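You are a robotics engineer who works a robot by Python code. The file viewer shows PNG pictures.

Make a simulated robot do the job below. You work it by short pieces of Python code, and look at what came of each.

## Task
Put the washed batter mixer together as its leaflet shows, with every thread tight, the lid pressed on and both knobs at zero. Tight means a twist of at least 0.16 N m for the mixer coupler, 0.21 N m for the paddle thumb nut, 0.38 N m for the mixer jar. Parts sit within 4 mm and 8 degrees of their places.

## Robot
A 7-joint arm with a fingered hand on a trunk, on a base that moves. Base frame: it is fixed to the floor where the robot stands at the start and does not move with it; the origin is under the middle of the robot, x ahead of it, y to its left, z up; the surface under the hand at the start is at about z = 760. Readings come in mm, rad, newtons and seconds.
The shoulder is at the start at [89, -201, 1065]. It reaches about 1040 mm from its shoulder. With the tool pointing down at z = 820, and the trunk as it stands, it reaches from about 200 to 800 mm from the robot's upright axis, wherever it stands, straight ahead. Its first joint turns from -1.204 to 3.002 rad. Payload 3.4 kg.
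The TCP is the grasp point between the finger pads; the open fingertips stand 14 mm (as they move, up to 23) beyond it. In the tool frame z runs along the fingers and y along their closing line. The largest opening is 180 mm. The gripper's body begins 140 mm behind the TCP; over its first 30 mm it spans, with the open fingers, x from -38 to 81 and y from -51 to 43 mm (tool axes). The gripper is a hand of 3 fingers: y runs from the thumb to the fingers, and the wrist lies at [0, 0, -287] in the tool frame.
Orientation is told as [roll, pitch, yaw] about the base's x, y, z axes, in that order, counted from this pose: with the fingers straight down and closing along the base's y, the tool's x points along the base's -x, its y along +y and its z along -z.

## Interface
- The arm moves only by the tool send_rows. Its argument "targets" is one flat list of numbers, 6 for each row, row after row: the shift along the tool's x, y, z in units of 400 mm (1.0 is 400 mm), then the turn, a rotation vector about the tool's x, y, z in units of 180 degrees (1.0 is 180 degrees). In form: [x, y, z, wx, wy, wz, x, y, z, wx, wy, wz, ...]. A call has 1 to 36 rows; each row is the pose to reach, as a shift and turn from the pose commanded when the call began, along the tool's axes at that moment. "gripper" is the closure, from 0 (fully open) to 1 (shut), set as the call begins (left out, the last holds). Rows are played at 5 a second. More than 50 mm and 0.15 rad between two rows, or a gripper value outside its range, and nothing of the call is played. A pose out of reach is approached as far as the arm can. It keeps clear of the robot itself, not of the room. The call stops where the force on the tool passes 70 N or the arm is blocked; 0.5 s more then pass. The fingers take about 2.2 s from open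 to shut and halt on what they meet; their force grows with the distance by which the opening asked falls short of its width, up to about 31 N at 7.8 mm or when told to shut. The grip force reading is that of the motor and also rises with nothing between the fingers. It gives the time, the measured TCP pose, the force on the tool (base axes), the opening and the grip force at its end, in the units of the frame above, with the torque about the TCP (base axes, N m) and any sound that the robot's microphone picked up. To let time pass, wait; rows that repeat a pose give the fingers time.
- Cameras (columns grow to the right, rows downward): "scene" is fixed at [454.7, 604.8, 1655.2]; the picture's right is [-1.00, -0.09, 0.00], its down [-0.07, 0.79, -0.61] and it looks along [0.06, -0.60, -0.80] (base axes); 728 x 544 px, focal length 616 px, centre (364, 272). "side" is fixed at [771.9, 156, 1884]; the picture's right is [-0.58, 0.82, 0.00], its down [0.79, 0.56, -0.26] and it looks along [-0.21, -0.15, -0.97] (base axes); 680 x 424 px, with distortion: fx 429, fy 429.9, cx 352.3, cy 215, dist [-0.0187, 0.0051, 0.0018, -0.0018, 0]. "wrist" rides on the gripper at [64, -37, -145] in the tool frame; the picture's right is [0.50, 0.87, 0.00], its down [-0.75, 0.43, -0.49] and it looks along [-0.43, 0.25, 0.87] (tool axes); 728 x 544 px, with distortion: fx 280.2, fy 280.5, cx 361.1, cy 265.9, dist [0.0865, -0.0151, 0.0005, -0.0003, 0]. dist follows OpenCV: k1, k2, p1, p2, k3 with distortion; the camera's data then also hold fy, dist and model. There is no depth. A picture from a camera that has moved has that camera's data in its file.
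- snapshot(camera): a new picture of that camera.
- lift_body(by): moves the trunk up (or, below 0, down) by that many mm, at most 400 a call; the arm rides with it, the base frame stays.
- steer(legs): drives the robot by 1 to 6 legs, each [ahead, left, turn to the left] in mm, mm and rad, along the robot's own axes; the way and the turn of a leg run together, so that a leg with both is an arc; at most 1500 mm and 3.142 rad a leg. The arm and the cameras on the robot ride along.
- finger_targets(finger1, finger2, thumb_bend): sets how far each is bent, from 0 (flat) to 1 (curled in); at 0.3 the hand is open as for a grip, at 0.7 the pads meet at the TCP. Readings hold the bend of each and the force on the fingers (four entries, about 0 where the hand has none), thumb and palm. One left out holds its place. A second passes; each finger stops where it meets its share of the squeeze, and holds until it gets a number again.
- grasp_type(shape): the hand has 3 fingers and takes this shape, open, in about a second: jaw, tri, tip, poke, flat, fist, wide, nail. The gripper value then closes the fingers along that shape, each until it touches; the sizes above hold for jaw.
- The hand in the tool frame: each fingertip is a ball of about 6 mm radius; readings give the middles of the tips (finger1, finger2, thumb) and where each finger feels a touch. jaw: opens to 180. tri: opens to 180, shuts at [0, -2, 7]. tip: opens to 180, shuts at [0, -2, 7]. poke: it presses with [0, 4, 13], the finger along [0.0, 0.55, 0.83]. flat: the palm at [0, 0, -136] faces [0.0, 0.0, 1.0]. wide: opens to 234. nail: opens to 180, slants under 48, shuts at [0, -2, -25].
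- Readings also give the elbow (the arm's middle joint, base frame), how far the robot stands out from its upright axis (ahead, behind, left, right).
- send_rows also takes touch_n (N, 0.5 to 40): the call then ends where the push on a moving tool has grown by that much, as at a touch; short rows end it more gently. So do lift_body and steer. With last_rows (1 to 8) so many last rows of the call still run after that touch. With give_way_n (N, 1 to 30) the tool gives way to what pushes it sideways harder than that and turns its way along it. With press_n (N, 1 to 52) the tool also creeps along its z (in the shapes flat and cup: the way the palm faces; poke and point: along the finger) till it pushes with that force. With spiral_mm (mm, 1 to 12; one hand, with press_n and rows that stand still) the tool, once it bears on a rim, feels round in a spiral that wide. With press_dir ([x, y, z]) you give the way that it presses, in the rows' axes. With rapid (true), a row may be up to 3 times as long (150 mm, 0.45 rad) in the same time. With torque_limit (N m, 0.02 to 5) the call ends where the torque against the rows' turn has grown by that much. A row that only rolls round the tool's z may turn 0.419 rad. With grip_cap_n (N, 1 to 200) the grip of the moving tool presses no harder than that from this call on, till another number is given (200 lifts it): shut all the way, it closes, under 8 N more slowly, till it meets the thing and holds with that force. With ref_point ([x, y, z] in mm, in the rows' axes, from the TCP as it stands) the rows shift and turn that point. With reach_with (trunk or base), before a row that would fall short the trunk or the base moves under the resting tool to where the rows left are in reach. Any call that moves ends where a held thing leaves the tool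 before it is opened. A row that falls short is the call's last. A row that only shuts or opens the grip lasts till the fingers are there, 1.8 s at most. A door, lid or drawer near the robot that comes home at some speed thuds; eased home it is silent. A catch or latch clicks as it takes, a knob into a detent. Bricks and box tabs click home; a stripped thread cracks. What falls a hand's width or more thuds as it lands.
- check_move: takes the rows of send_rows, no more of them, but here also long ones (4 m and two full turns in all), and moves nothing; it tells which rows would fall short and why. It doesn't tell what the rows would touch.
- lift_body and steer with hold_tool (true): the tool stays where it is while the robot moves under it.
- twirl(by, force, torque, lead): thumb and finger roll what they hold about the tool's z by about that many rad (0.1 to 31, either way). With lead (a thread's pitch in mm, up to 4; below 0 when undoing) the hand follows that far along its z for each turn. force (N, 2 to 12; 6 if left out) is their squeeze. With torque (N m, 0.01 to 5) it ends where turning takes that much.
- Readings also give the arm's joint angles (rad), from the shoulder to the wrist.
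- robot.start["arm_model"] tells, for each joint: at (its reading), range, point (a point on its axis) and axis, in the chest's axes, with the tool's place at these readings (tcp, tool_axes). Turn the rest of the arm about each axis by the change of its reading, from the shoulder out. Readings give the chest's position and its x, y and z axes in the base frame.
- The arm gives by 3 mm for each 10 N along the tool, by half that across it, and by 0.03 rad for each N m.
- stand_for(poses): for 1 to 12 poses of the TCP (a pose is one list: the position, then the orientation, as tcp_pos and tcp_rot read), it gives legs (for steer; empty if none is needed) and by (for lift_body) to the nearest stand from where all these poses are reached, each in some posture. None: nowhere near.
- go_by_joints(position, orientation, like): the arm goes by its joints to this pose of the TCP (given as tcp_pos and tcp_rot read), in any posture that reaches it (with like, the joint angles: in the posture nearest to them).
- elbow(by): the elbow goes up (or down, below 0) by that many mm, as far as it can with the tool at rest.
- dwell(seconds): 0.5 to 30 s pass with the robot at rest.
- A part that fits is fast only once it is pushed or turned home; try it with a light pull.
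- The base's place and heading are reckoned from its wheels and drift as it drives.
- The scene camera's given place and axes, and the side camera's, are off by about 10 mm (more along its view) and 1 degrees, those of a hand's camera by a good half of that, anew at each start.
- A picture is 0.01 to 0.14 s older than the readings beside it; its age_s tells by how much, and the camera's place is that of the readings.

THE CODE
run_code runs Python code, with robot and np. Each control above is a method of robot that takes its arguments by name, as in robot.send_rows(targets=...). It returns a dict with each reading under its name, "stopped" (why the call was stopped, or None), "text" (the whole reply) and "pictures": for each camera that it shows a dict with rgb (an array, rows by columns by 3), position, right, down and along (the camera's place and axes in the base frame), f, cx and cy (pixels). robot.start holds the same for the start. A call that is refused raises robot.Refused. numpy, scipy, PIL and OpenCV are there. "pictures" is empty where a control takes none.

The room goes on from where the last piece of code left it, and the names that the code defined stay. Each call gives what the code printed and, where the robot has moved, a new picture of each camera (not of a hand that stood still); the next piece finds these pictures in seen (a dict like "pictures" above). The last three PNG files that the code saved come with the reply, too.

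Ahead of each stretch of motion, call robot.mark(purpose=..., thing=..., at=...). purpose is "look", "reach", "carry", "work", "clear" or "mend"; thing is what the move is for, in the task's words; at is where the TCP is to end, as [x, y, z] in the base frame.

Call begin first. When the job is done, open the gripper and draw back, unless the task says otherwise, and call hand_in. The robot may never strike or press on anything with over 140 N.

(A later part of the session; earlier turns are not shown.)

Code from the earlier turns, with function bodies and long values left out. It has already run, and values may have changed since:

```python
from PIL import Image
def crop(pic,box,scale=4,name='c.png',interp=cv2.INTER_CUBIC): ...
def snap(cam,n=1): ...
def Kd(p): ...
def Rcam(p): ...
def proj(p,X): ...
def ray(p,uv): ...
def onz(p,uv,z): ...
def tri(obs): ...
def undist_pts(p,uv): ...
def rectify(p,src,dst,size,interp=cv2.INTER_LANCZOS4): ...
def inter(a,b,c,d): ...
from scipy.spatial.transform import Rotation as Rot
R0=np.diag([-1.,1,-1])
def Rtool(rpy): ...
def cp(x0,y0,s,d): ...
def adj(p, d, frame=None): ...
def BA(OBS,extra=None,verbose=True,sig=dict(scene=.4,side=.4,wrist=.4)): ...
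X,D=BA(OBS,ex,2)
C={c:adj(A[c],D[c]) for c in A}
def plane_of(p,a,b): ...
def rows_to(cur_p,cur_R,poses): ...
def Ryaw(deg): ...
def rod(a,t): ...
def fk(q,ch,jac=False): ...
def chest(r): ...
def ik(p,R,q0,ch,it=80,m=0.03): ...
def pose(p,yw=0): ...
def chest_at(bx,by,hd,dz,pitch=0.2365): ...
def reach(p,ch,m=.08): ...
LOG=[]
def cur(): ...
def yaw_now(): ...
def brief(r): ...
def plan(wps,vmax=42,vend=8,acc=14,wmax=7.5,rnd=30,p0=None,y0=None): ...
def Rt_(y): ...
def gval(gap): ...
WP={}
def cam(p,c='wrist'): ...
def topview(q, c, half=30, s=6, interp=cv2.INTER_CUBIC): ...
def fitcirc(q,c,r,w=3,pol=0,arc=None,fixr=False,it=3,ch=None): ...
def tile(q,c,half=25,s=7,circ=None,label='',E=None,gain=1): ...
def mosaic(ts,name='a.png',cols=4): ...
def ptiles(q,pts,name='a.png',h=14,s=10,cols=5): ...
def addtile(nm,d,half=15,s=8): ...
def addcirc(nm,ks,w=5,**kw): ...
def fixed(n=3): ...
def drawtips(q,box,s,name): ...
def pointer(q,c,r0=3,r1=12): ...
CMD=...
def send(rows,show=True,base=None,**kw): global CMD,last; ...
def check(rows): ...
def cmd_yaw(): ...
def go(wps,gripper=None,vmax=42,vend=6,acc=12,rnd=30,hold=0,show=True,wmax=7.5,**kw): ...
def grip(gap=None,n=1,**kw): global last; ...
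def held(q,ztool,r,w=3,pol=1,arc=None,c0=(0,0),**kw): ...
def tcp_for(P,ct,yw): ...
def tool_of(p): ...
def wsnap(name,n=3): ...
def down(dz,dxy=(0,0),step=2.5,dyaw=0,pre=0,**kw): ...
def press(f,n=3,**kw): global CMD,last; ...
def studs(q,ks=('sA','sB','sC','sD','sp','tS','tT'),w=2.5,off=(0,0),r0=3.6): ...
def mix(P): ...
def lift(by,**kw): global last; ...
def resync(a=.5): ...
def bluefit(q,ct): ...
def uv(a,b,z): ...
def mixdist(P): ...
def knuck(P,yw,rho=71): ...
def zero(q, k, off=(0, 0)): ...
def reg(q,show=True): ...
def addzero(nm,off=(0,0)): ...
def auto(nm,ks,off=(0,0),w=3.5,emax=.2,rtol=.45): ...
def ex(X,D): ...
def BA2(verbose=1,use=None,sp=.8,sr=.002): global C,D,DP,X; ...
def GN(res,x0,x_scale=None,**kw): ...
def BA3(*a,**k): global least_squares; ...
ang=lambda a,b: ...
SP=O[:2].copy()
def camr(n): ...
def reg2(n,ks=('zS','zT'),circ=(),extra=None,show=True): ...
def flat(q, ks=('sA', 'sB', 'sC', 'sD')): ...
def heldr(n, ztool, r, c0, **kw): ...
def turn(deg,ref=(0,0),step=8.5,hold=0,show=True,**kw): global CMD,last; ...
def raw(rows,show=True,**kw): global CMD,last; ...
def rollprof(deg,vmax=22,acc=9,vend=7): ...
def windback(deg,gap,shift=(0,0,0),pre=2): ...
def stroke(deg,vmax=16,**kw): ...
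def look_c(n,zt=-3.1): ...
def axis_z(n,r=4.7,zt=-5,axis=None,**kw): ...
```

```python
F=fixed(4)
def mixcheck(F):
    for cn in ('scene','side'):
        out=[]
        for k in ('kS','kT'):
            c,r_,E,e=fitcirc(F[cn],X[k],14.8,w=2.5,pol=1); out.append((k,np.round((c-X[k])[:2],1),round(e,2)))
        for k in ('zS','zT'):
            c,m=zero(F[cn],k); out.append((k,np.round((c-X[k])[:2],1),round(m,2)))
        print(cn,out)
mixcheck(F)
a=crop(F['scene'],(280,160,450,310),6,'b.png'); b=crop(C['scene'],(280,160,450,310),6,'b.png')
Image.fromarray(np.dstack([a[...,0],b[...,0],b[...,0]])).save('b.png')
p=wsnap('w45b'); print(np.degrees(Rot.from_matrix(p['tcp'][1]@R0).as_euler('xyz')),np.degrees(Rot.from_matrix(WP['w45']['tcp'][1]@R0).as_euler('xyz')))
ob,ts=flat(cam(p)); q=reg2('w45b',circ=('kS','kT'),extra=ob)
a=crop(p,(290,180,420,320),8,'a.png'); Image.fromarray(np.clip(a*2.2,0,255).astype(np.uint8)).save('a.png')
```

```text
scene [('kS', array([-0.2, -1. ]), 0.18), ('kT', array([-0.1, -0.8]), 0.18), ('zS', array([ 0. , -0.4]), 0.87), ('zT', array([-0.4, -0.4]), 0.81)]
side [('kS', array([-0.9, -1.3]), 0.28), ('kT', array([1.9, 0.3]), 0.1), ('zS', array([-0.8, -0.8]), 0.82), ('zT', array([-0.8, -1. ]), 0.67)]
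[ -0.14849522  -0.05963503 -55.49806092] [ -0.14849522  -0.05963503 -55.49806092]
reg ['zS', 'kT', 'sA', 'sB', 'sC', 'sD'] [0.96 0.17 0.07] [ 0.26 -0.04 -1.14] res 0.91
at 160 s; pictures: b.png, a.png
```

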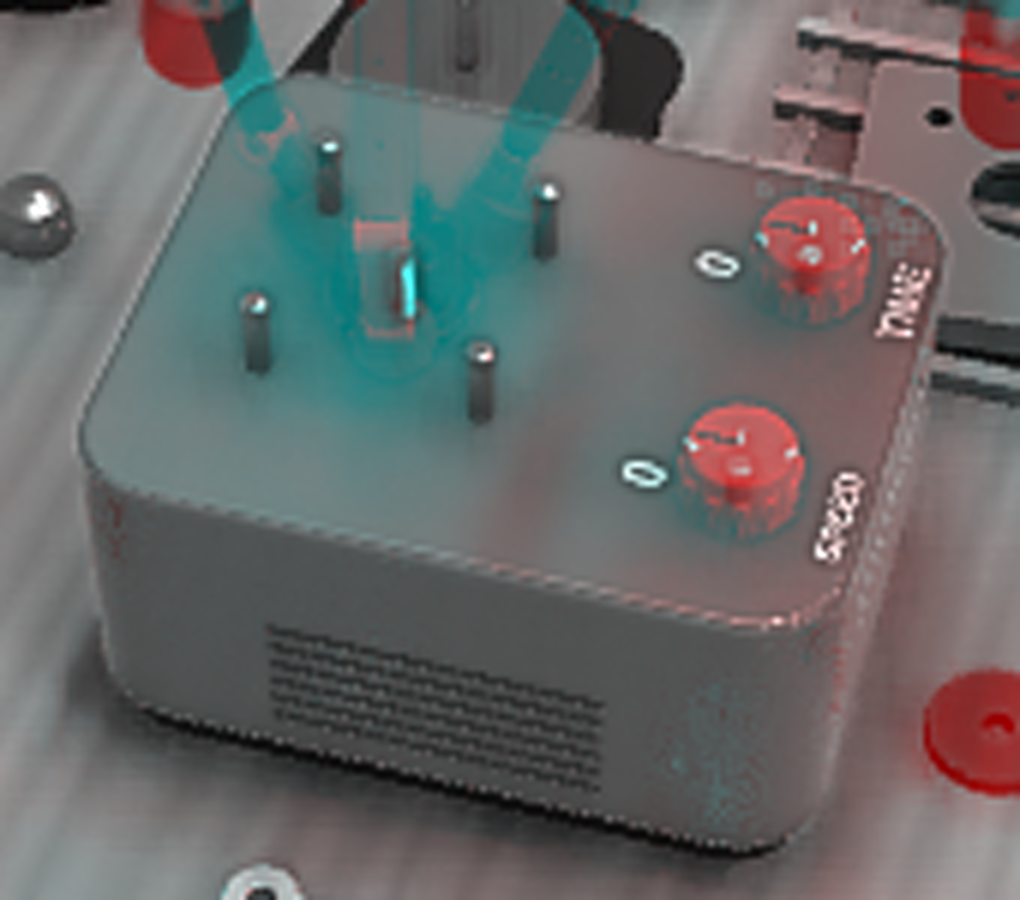

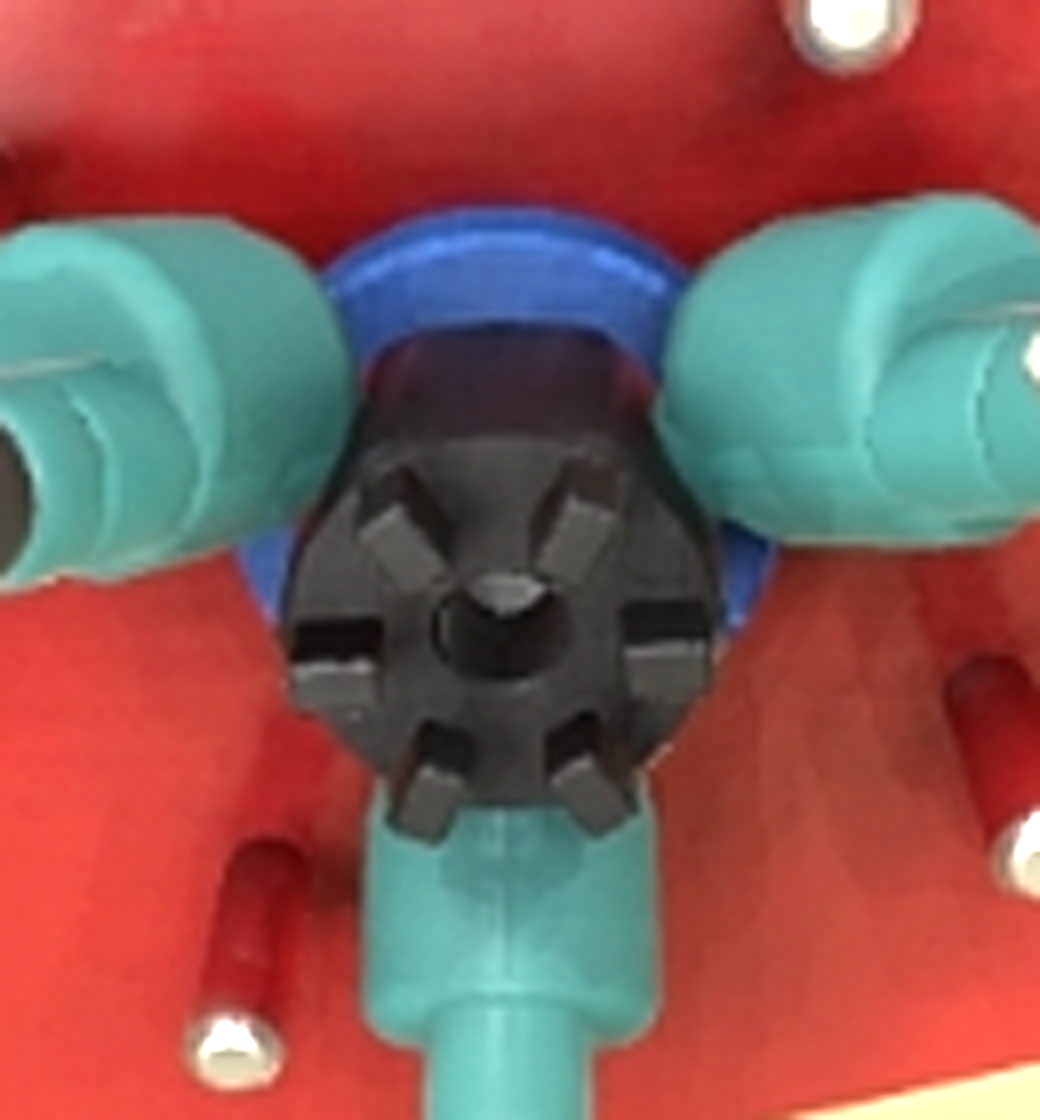

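```python
r=turn(40,step=2,torque_limit=.15,grip_cap_n=25,gripper=1.0)
```

```text
t 161.6 stop: stopped in row 5: the torque grew by the amount asked; the commanded pose is now the measured one | p [563.2, -115.7, 909.3] rot [ -0.1   0.1 -62.5] F [0.7, -0.4, 0.8] T [-0.01, -0.06, 0.2] gap 28.2 ff 24.7
   tips [[16.8, 7.5, 6.8], [-14.3, 11.0, 6.4], [-0.1, -18.7, 6.1]] fF [25.5, 22.2, 0.1, 0.1, 24.5, 0.0] q [1.031, 1.04, -1.019, 2.096, 1.344, -1.749, 0.482]
   > touch: [[13.8, 7.2, 6.0], [-13.5, 8.9, 7.3], [0.4, -16.2, 6.4]]
   > joints allow a turn about the tool's z of: [2.618, -3.491]
   > stopped in row 5: the torque grew by the amount asked; the commanded pose is now the measured one
at 162 s; pictures: scene, wrist, side
```

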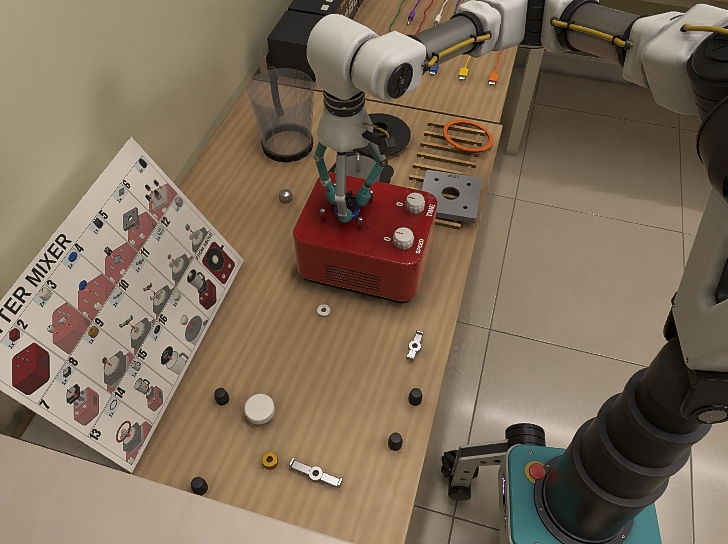

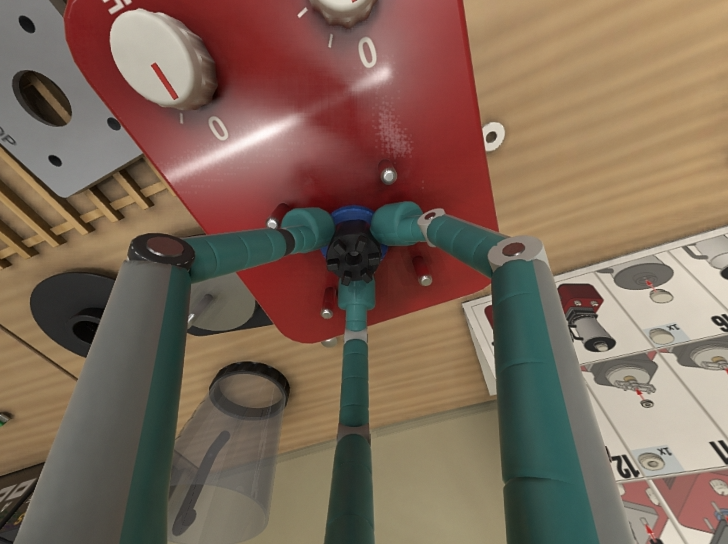

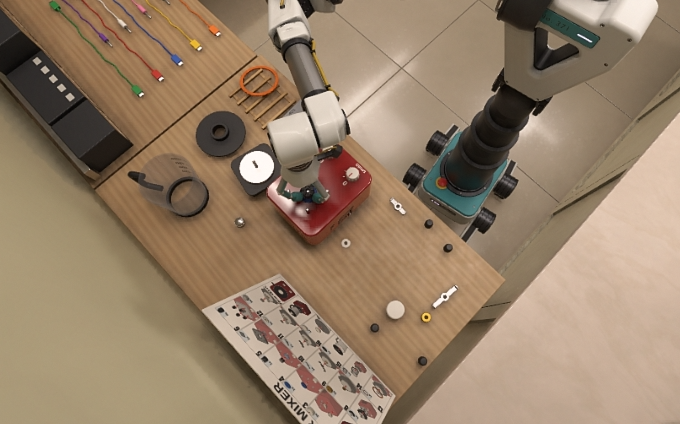

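```python
r=turn(3,step=1.5,hold=3)
print([l['wrist_torque'] for l in LOG[-2:]])
```

```text
t 162.8 stop: None | p [562.9, -115.2, 909.1] rot [  0.1   0.  -65.3] F [-0.1, -1.8, 1.4] T [-0.05, -0.06, 0.29] gap 28.5 ff 24.9
   tips [[16.4, 8.3, 5.9], [-16.6, 10.5, 7.3], [-0.1, -18.7, 6.1]] fF [24.6, 24.8, 0.1, 0.1, 24.9, 0.0] q [1.028, 1.038, -1.018, 2.098, 1.34, -1.749, 0.527]
   > mean force: [0.12, -1.57, 0.55]
   > touch: [[13.8, 8.1, 5.4], [-14.0, 9.1, 6.3], [0.4, -16.2, 5.6]]
   > joints allow a turn about the tool's z of: [2.443, -3.491]
[[-0.01, -0.06, 0.2], [-0.05, -0.06, 0.29]]
at 163 s; pictures: scene, wrist, side
```

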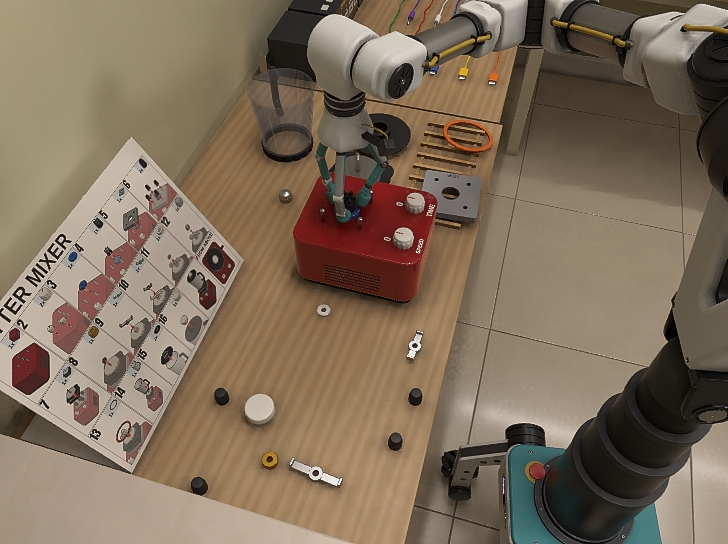

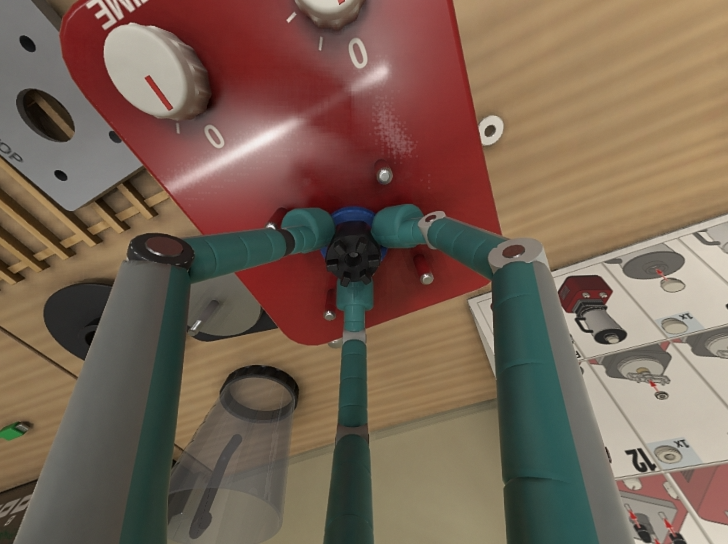

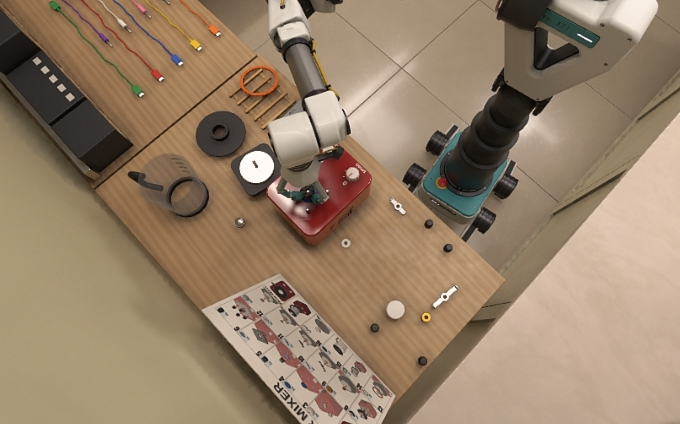

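```python
pa=np.radians(-5.3); e1=np.array([np.cos(pa),np.sin(pa),0]); e2=np.array([-e1[1],e1[0],0])
PH={'p%d'%i:np.r_[X['ph'][:2],781.3]+33*(a*e1+b*e2) for i,(a,b) in enumerate([(1,-1),(-1,-1),(-1,1),(1,1)])}; PH['pc']=np.r_[X['ph'][:2],781.3]
views={n:(camr(n) if n in DP else cam(WP[n])) for n in ('w6','w7','w15','w37','w42','w41')}; views['sc']=C['scene']
for k,P in PH.items():
    obs=[];rs=[]
    for n,q in views.items():
        uu=proj(q,P)[0]
        if not(12<uu[1]<530 and 12<uu[0]<715): continue
        try: c,r_,E,e=fitcirc(q,P,18.3 if k=='pc' else 4.7,w=3,pol=-1)
        except Exception: continue
        if e<.25 and len(E)>55 and abs(r_-(18.3 if k=='pc' else 4.7))<.6: obs.append((q,proj(q,c)[0])); rs.append(round(r_,1))
    Pn,res=tri(obs); PH[k]=Pn; print(k,np.round(Pn,1),rs,np.abs(res).max())
for a,b in ((0,1),(1,2),(2,3),(3,0)): d=PH['p%d'%a]-PH['p%d'%b]; print(np.round(np.linalg.norm(d),2),np.round(np.degrees(np.arctan2(d[1],d[0])),1))
mosaic([tile(views['w15'],PH['pc'],100,4.4),tile(views['w37'],PH['pc'],100,4.4)],'a.png')
mosaic([tile(views['w15'],np.r_[PH['pc'][:2],769],100,4.4),tile(views['w37'],np.r_[PH['pc'][:2],769],100,4.4)],'b.png')
```

```text
p0 [ 406.8 -317.1  782.8] [4.5, 4.5, 4.6, 4.5, 4.6, 4.3, 4.4] 0.5
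p1 [ 340.9 -310.6  782.5] [4.6, 4.6, 4.5, 4.6, 4.4, 4.3] 0.8
p2 [ 347.7 -245.   782.7] [4.6, 4.6, 4.6, 4.5, 4.6, 4.2] 0.5
p3 [ 413.4 -251.6  782.7] [4.5, 4.5, 4.6, 4.6, 4.4] 0.2
pc [ 377.3 -281.   782.7] [18.4, 18.4, 18.4, 18.4, 18.5, 18.4, 18.1] 0.5
66.21 -5.6
66.02 -95.9
66.0 174.2
65.85 84.3
at 163 s; pictures: a.png, b.png
```

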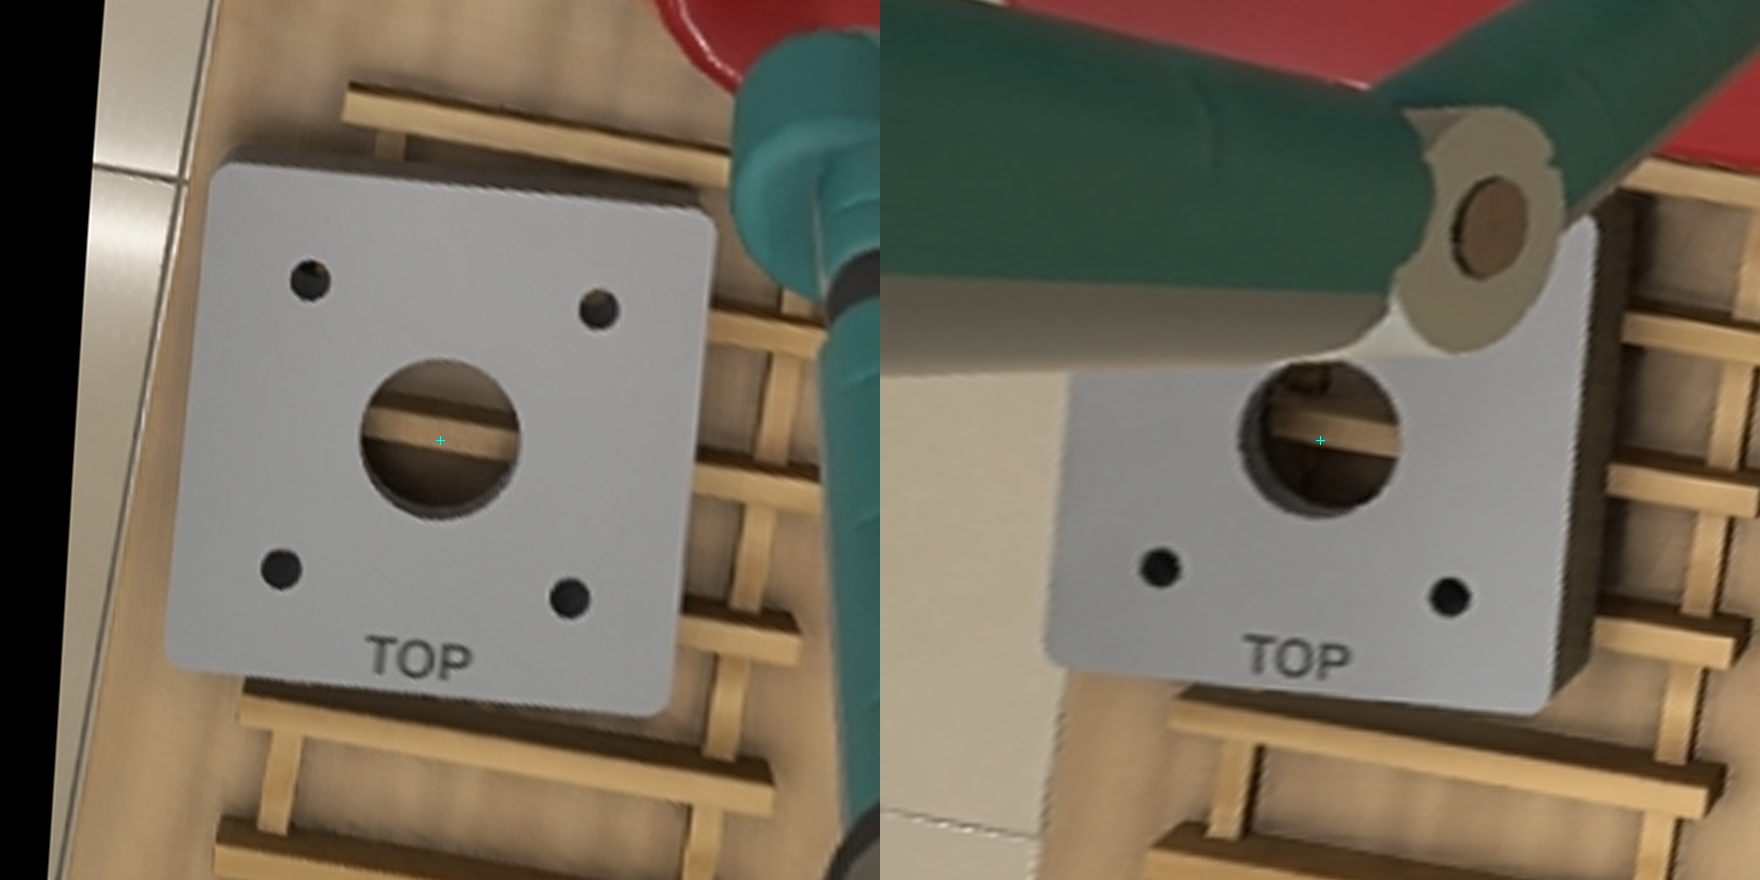

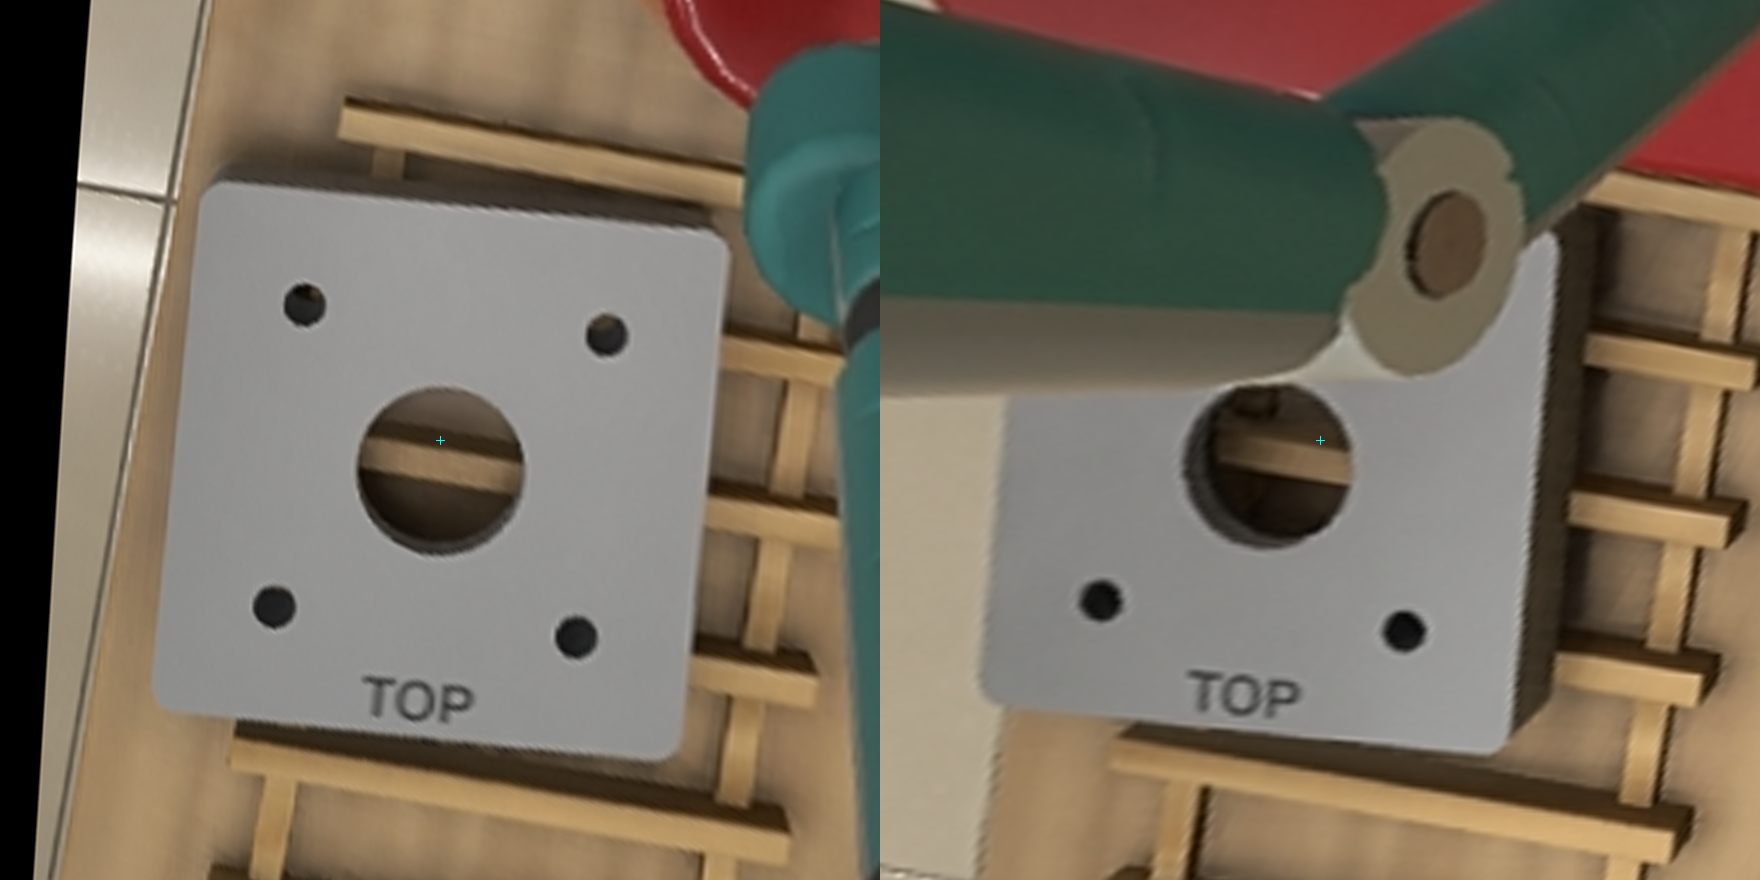

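```python
pa=np.radians(-5.75); e1=np.array([np.cos(pa),np.sin(pa),0]); e2=np.array([-e1[1],e1[0],0])
robot.mark(purpose="clear",thing="mixer coupler",at=[563,-115,950])
r=grip(42,grip_cap_n=200)
resync(1); p0=CMD[0].copy()
r=go([(p0+[0,0,38],-62)],vmax=16,vend=10,acc=8,show=False)
t=PH['pc']-20.5*e1
robot.mark(purpose="reach",thing="plate",at=[float(t[0]),float(t[1]),785])
r=go([((520,-150,955),-30),((t[0],t[1],935),65),((t[0],t[1],825),84.25)],gripper=gval(176),wmax=8.2,rnd=50,vend=4,hold=1)
def platefit(q,P0,yawdeg,z=None):
    pa=np.radians(yawdeg); a1=np.array([np.cos(pa),np.sin(pa),0]); a2=np.array([-a1[1],a1[0],0]); src=[];dst=[];ts=[];rs=[]
    for a,b in [(1,-1),(-1,-1),(-1,1),(1,1),(0,0)]:
        P=P0+33*(a*a1+b*a2); uu=proj(q,P)[0]; r0=18.4 if a==0 else 4.55
        if not(8<uu[1]<536 and 8<uu[0]<720): continue
        try: c,r_,E,e=fitcirc(q,P,r0,w=3.5,pol=-1 if a else 0)
        except Exception: continue
        ok=e<.2 and len(E)>40 and abs(r_-r0)<.45
        if ok: src.append(33*(a+1j*b)); dst.append(c[0]+1j*c[1]); rs.append(round(r_,2))
        if abs(r_-r0)<5: ts.append(tile(q,P,24,5,[(c,r_)],'%d%d %s'%(a,b,ok),E))
    src=np.array(src);dst=np.array(dst); s0=src-src.mean(); k=(np.conj(s0)*(dst-dst.mean())).sum()/(np.abs(s0)**2).sum()
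    cen=dst.mean()-k*src.mean()
    # scale tells the height
    o=q['position']; P=np.array([cen.real,cen.imag,P0[2]]); P2=o+(P-o)/abs(k)
    print('plate n',len(src),'centre',np.round(P,2),'yaw',np.round(np.degrees(np.angle(k)),2),'scale',round(abs(k),4),'->',np.round(P2,2),'res',np.round(np.abs(k*src+cen-dst).max(),2),rs)
    return P,np.degrees(np.angle(k)),P2,ts
p=wsnap('w46'); q=cam(p); P,py,P2,ts=platefit(q,PH['pc'],-5.75); print(q['tcp'][0]); mosaic(ts,'a.png',5)
```

```text
t 164.1 stop: None | p [562.5, -115.3, 908.7] rot [  0.    0.1 -65.7] F [0.0, -0.2, 0.7] T [0.0, 0.01, 0.0] gap 41.3 ff 0.0
   tips [[24.2, 12.6, 7.3], [-24.4, 13.9, 8.3], [-0.1, -27.1, 7.0]] fF [0.0, 0.1, 0.0, 0.1, 0.1, 0.1] q [1.026, 1.038, -1.016, 2.096, 1.342, -1.749, 0.536]
   > mean force: [0.03, -0.36, 0.77]
   > joints allow a turn about the tool's z of: [2.443, -3.491]
t 170.2 stop: None | p [356.1, -277.4, 825.3] rot [ 0.1  0.2 84.2] F [0.0, -1.1, 0.7] T [-0.01, 0.0, -0.01] gap 176.6 ff 0.0
   tips [[81.7, 48.5, 6.9], [-81.3, 47.3, 7.3], [0.1, -95.0, 6.0]] fF [0.0, 0.1, 0.1, 0.1, 0.1, 0.0] q [0.749, 1.775, -1.29, 2.402, 1.236, -1.091, -2.297]
   > joints allow a turn about the tool's z of: [5.236, -0.698]
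   err [-0.8  1.5  0.3]
plate n 5 centre [ 376.2  -280.89  782.73] yaw -5.68 scale 0.9998 -> [ 376.2  -280.88  782.7 ] res 0.07 [4.63, 4.56, 4.58, 4.57, 18.34]
[ 355.60316109 -276.83603859  826.55218198]
at 170 s; pictures: scene, wrist, side, a.png
```

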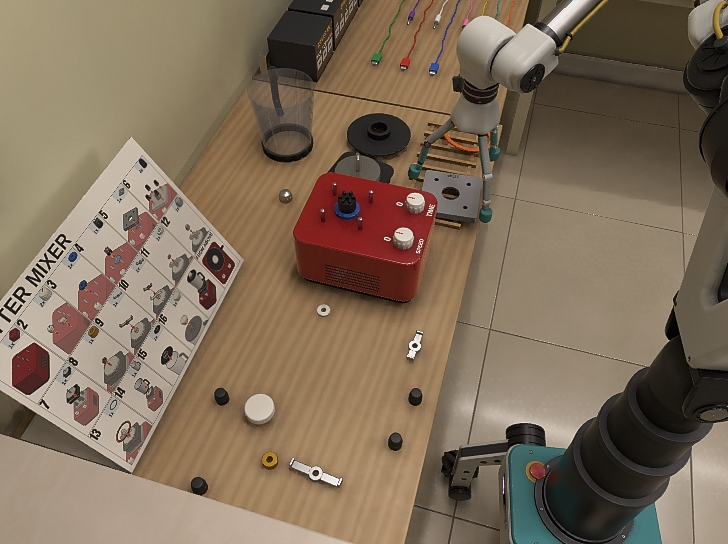

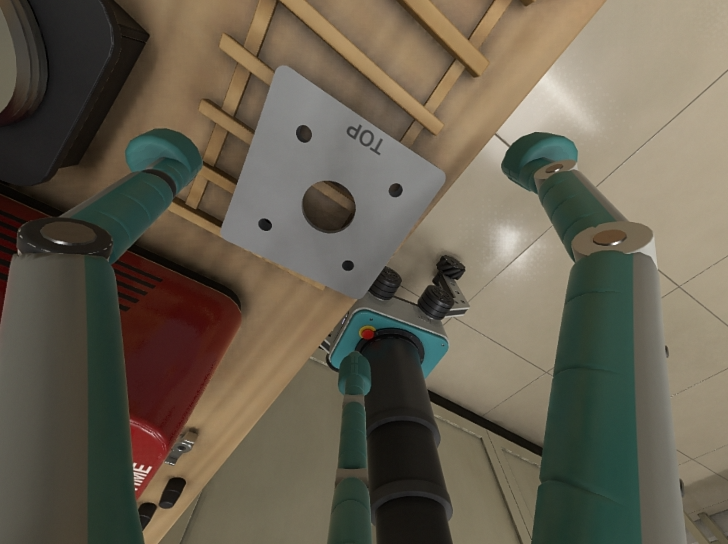

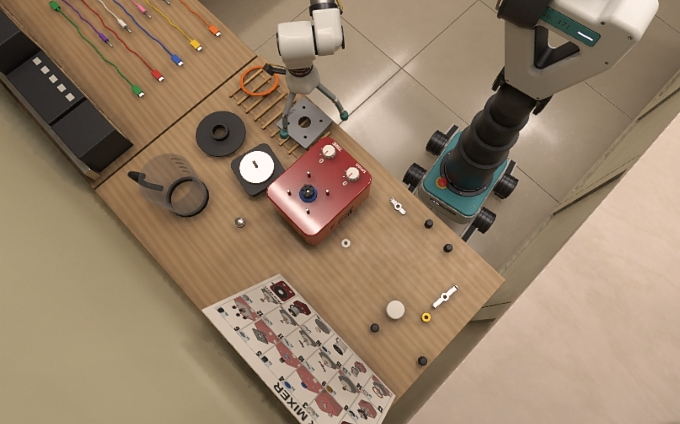

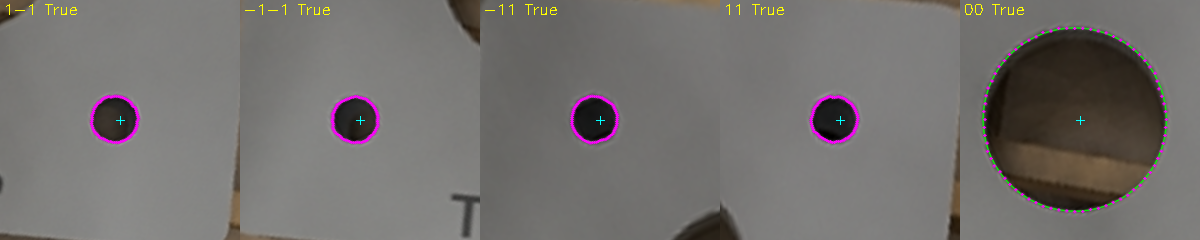

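```python
resync(1); d=(P-20.5*e1-q['tcp'][0])[:2]; p0=CMD[0].copy()+[d[0],d[1],0]
r=go([((p0[0],p0[1],810),84.3),((p0[0],p0[1],784.3),84.3)],vmax=12,vend=3,acc=6,rnd=8)
p=wsnap('w47'); q=cam(p); P,py,P2,ts=platefit(q,P,-5.7); pp,R=q['tcp']; print(pp,R.T@(P2-pp))
```

```text
t 171.6 stop: None | p [358.7, -280.0, 784.3] rot [-0.3  0.1 84. ] F [0.8, -0.3, -0.2] T [-0.02, 0.0, 0.02] gap 176.6 ff 0.1
   tips [[81.7, 48.5, 6.9], [-81.3, 47.3, 7.3], [0.1, -95.0, 6.0]] fF [0.0, 0.0, 0.0, 0.0, 0.0, 0.1] q [0.693, 1.717, -1.347, 2.339, 1.133, -1.012, -2.269]
   > joints allow a turn about the tool's z of: [5.236, -0.698]
   err [ 2.4 -0.6  0. ]
plate n 5 centre [ 376.95 -281.34  782.73] yaw -5.74 scale 0.9965 -> [ 376.92 -281.11  782.23] res 0.04 [4.62, 4.59, 4.55, 4.58, 18.3]
[ 358.08202112 -280.12358072  784.00536333] [ -0.99378039 -18.82942197   1.90816851]
at 172 s; pictures: scene, wrist, side
```

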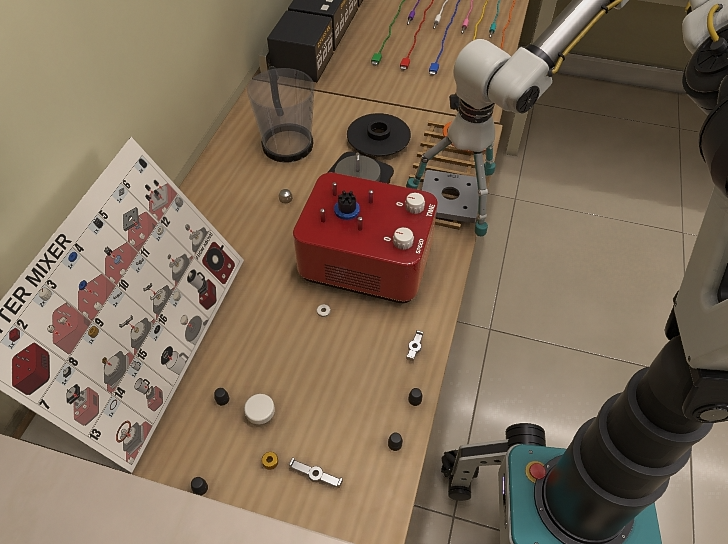

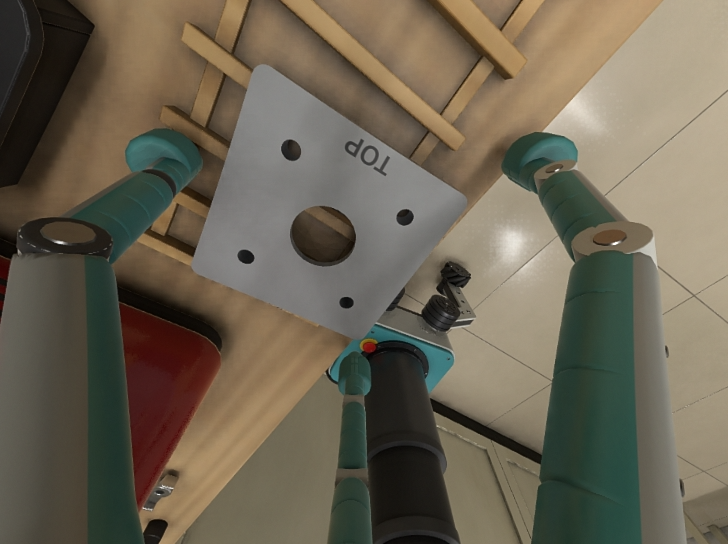

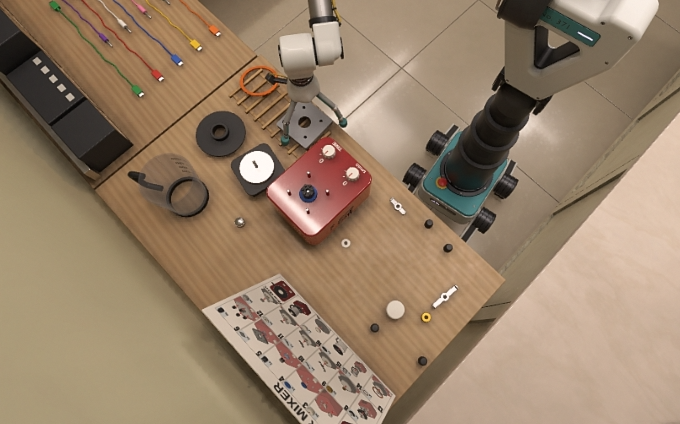

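```python
s=np.array([-.8,2.6,0])/400
r=raw([[*s,0,0,0]]*2,gripper=float(gval(172)),show=False)
r=grip(n=4,grip_cap_n=20)
p=wsnap('w48'); q=cam(p); P,py,P2,ts=platefit(q,P,-5.7); pp,R=q['tcp']; print(pp,R.T@(P2-pp))
```

```text
t 176.2 stop: None | p [355.2, -279.8, 785.0] rot [-0.5  0.1 84. ] F [1.1, -0.8, 2.3] T [0.0, -0.11, 0.0] gap 140.4 ff 20.0
   tips [[61.4, 34.9, 6.5], [-61.2, 34.7, 7.4], [-0.4, -74.6, 9.6]] fF [20.1, 20.2, 0.0, 0.0, 10.9, 0.0] q [0.688, 1.726, -1.351, 2.349, 1.121, -1.002, -2.26]
   > mean force: [0.49, -0.02, 0.71]
   > touch: [[57.6, 35.1, 6.7], [-57.8, 35.1, 8.3], [0.7, -70.5, 7.2]]
   > joints allow a turn about the tool's z of: [5.236, -0.698]
code81:20: RuntimeWarning: Mean of empty slice.
  src=np.array(src);dst=np.array(dst); s0=src-src.mean(); k=(np.conj(s0)*(dst-dst.mean())).sum()/(np.abs(s0)**2).sum()
numpy/_core/_methods.py:144: RuntimeWarning: invalid value encountered in scalar divide
  ret = ret.dtype.type(ret / rcount)
code81:20: RuntimeWarning: invalid value encountered in scalar divide
  src=np.array(src);dst=np.array(dst); s0=src-src.mean(); k=(np.conj(s0)*(dst-dst.mean())).sum()/(np.abs(s0)**2).sum()
code81:21: RuntimeWarning: Mean of empty slice.
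  cen=dst.mean()-k*src.mean()
Traceback (most recent call last):
  File "code83", line 5, in <module>
    p=wsnap('w48'); q=cam(p); P,py,P2,ts=platefit(q,P,-5.7); pp,R=q['tcp']; print(pp,R.T@(P2-pp))
                                         ~~~~~~~~^^^^^^^^^^
  File "code81", line 24, in platefit
    print('plate n',len(src),'centre',np.round(P,2),'yaw',np.round(np.degrees(np.angle(k)),2),'scale',round(abs(k),4),'->',np.round(P2,2),'res',np.round(np.abs(k*src+cen-dst).max(),2),rs)
                                                                                                                                                         ~~~~~~~~~~~~~~~~~~~~~~~~~^^
ValueError: zero-size array to reduction operation maximum which has no identity
at 176 s; pictures: scene, wrist, side
```

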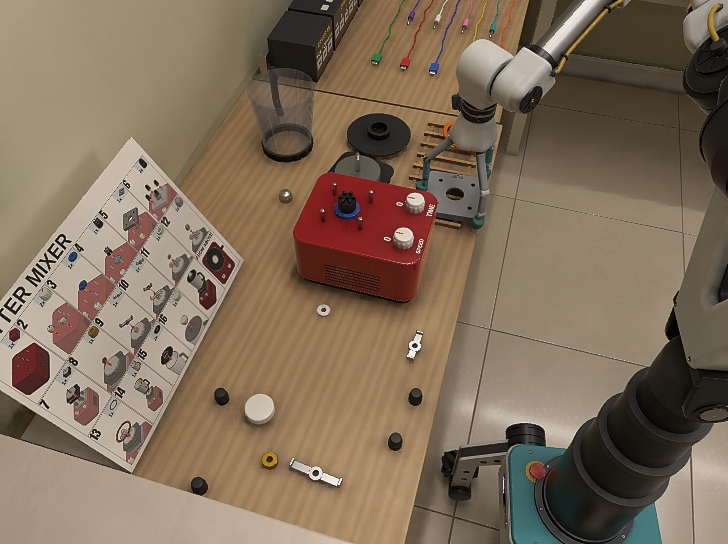

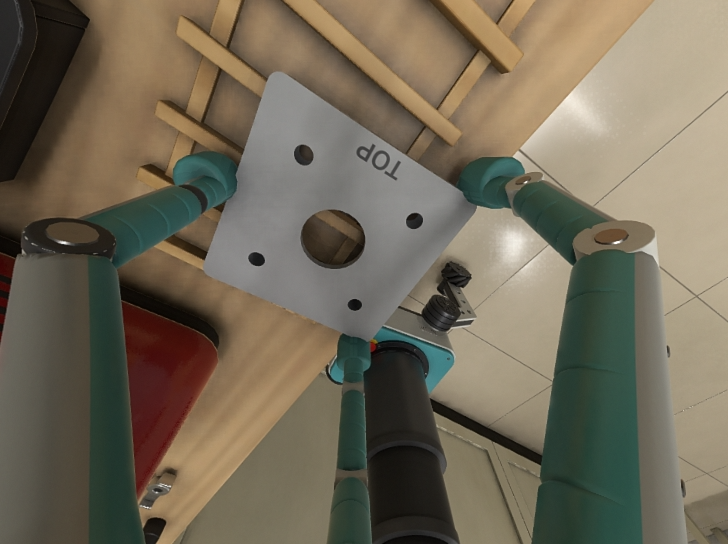

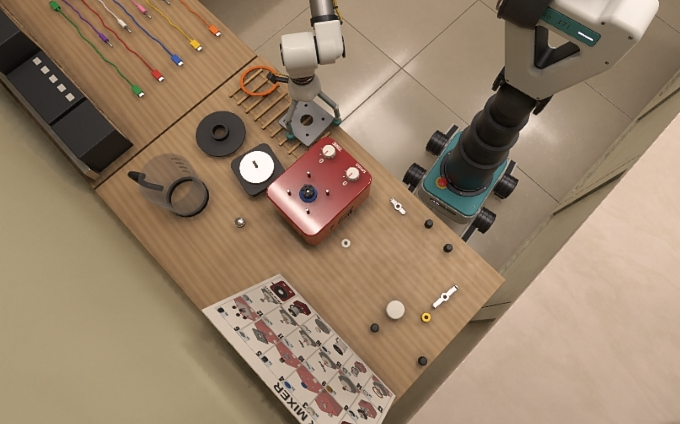

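```python
pp,R=q['tcp']; P,py,P2,ts=platefit(q,onz(q,(333,238.5),782.7),-5.7); ctp=R.T@(P2-pp); print(ctp)
resync(1); p0=CMD[0].copy()
robot.mark(purpose="carry",thing="plate",at=[565,-102,898])
r=go([(p0+[0,0,28],84)],vmax=9,vend=5,acc=4,hold=1)
def plate3d(n,ctp,relyaw,registered=False):
    """full pose of the held plate from its holes"""
    q=cam(WP[n]); pp,R=q['tcp']; yw=np.degrees(Rot.from_matrix(R@R0).as_euler('xyz')[2]); P0=pp+R@ctp; pa=np.radians(yw+relyaw); Rz=Rot.from_euler('z',pa).as_matrix()
    M=[];U=[];ts=[]
    for a,b in [(1,-1),(-1,-1),(-1,1),(1,1),(0,0)]:
        m=np.array([33.*a,33.*b,0]); r0=18.4 if a==0 else 4.55
        try: c,r_,E,e=fitcirc(q,P0+Rz@m,r0,w=3,pol=-1 if a else 0)
        except Exception: continue
        ok=e<.2 and len(E)>35 and abs(r_-r0)<.45
        if ok: M.append(m);U.append(proj(q,c)[0])
        if abs(r_-r0)<5: ts.append(tile(q,P0+Rz@m,24,5,[(c,r_)],'%d%d %s'%(a,b,ok),E))
    M=np.array(M);U=np.array(U); q2=camr(n) if registered else q
    def sol(qq):
        f=lambda x:np.r_[(proj(qq,P0+x[:3]+M@(Rot.from_rotvec(x[3:]).as_matrix()@Rz).T)-U).ravel()/.2,x[3:5]/.03]
        return GN(f,np.zeros(6),np.array([1,1,1,.01,.01,.01]))
    s=sol(q); ct=R.T@(P0+s.x[:3]-pp); rel=relyaw+np.degrees(s.x[5]); s=sol(q2)
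    print('plate',len(M),'at',np.round(P0+s.x[:3],2),'tilt',np.round(np.degrees(s.x[3:5]),2),'yaw',round(np.degrees(pa+s.x[5]),2),'in tool',np.round(ct,2),round(rel,2),'res',round(np.abs(s.fun[:-2]).max()*.2,2))
    return P0+s.x[:3],np.degrees(pa+s.x[5]),np.degrees(s.x[3:5]),ct,rel,ts
p=wsnap('w49'); P,py,tl,ctp,rel,ts=plate3d('w49',ctp,py-84); mosaic(ts,'a.png',5)
```

```text
plate n 5 centre [ 367.48 -280.06  782.7 ] yaw -5.96 scale 0.9953 -> [ 367.42 -279.74  782.01] res 0.04 [4.62, 4.59, 4.56, 4.58, 18.28]
[ -0.14231621 -13.05189443   2.62130834]
t 177.9 stop: None | p [355.6, -279.3, 812.4] rot [ 0.3  0.1 84.1] F [0.1, 0.2, -2.1] T [0.0, 0.04, 0.04] gap 140.7 ff 19.9
   tips [[60.9, 37.6, 7.5], [-60.8, 36.4, 6.4], [-0.5, -73.3, 8.6]] fF [21.8, 22.2, 0.0, 0.0, 6.7, 0.0] q [0.714, 1.758, -1.295, 2.379, 1.21, -1.065, -2.295]
   > touch: [[58.2, 36.1, 7.3], [-58.0, 35.5, 6.6], [0.7, -71.1, 7.2]]
   > joints allow a turn about the tool's z of: [5.236, -0.698]
   err [ 0.4  0.5 -0.6]
plate 5 at [ 366.88 -281.36  807.98] tilt [0.25 1.37] yaw -5.82 in tool [ -0.13 -12.     3.26] -89.89 res 0.07
at 178 s; pictures: scene, wrist, side, a.png
```

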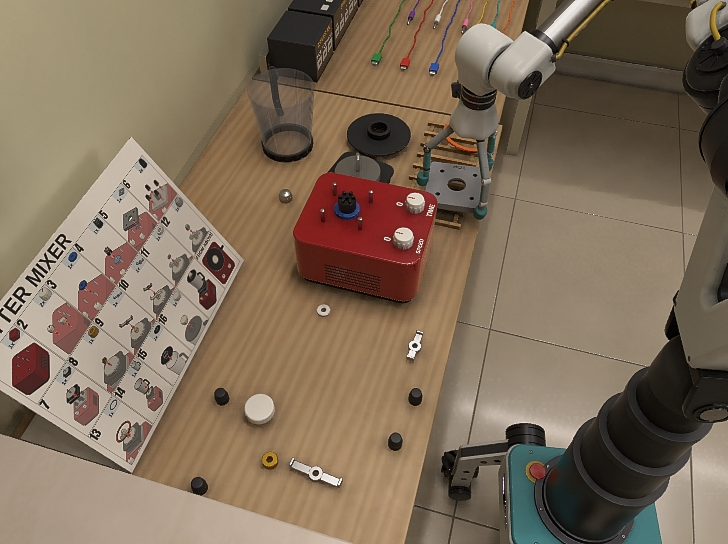

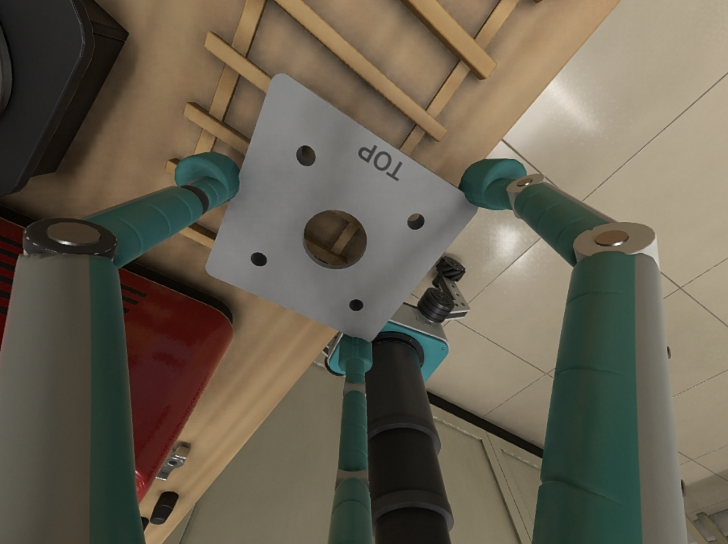

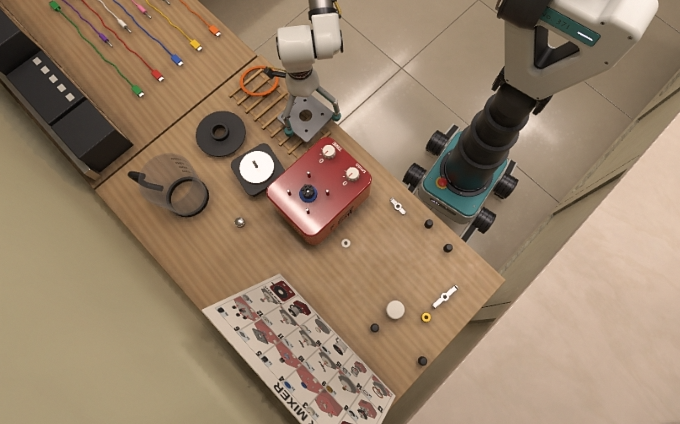

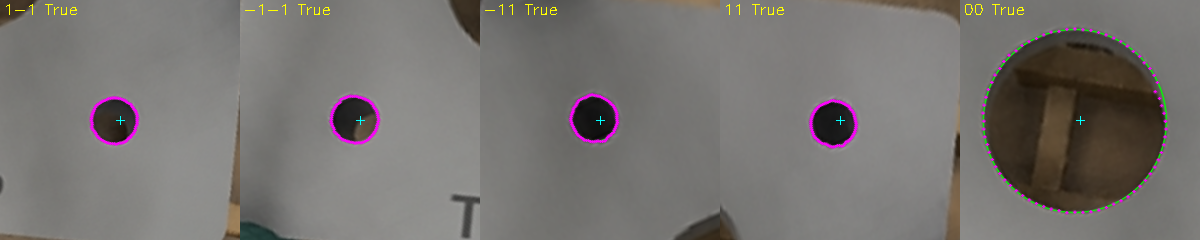

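```python
r=grip(n=5,grip_cap_n=30)
p=wsnap('w50'); P,py,tl,ctp,rel,ts=plate3d('w50',ctp,rel)
r=robot.dwell(seconds=1.5); last=r; brief(r)
p=wsnap('w51'); P,py,tl,ctp,rel,ts=plate3d('w51',ctp,rel)
```

```text
t 179.0 stop: None | p [355.6, -279.3, 812.3] rot [ 0.3  0.1 84.1] F [0.9, -0.6, -2.1] T [0.04, 0.01, -0.01] gap 137.4 ff 30.5
   tips [[60.9, 37.6, 7.5], [-59.8, 37.6, 6.7], [0.2, -71.5, 8.4]] fF [30.7, 30.9, 0.1, 0.1, 15.0, 0.0] q [0.714, 1.756, -1.295, 2.379, 1.208, -1.065, -2.293]
   > mean force: [0.1, -0.12, -2.0]
   > touch: [[58.3, 37.0, 9.2], [-57.5, 36.5, 7.0], [-0.5, -68.9, 6.4]]
   > joints allow a turn about the tool's z of: [5.236, -0.698]
plate 5 at [ 365.56 -281.28  807.99] tilt [0.28 0.99] yaw -5.73 in tool [ -0.07 -10.67   3.05] -89.8 res 0.05
t 180.5 stop: None | p [355.4, -279.6, 812.4] rot [ 0.3  0.1 83.9] F [-0.1, 0.0, -1.5] T [0.0, 0.04, 0.0] gap 138.2 ff 30.5
   tips [[60.9, 37.6, 7.5], [-59.8, 37.6, 6.7], [0.2, -71.5, 8.4]] fF [31.3, 31.3, 0.0, 0.0, 13.8, 0.0] q [0.714, 1.758, -1.295, 2.379, 1.21, -1.063, -2.295]
   > mean force: [-0.03, 0.03, -1.74]
   > touch: [[57.8, 37.3, 7.9], [-58.0, 36.9, 7.1], [-0.6, -69.1, 7.1]]
plate 5 at [ 365.36 -281.57  808.05] tilt [0.28 1.11] yaw -5.74 in tool [ -0.09 -10.66   3.19] -89.8 res 0.05
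at 181 s; pictures: scene, wrist, side
```

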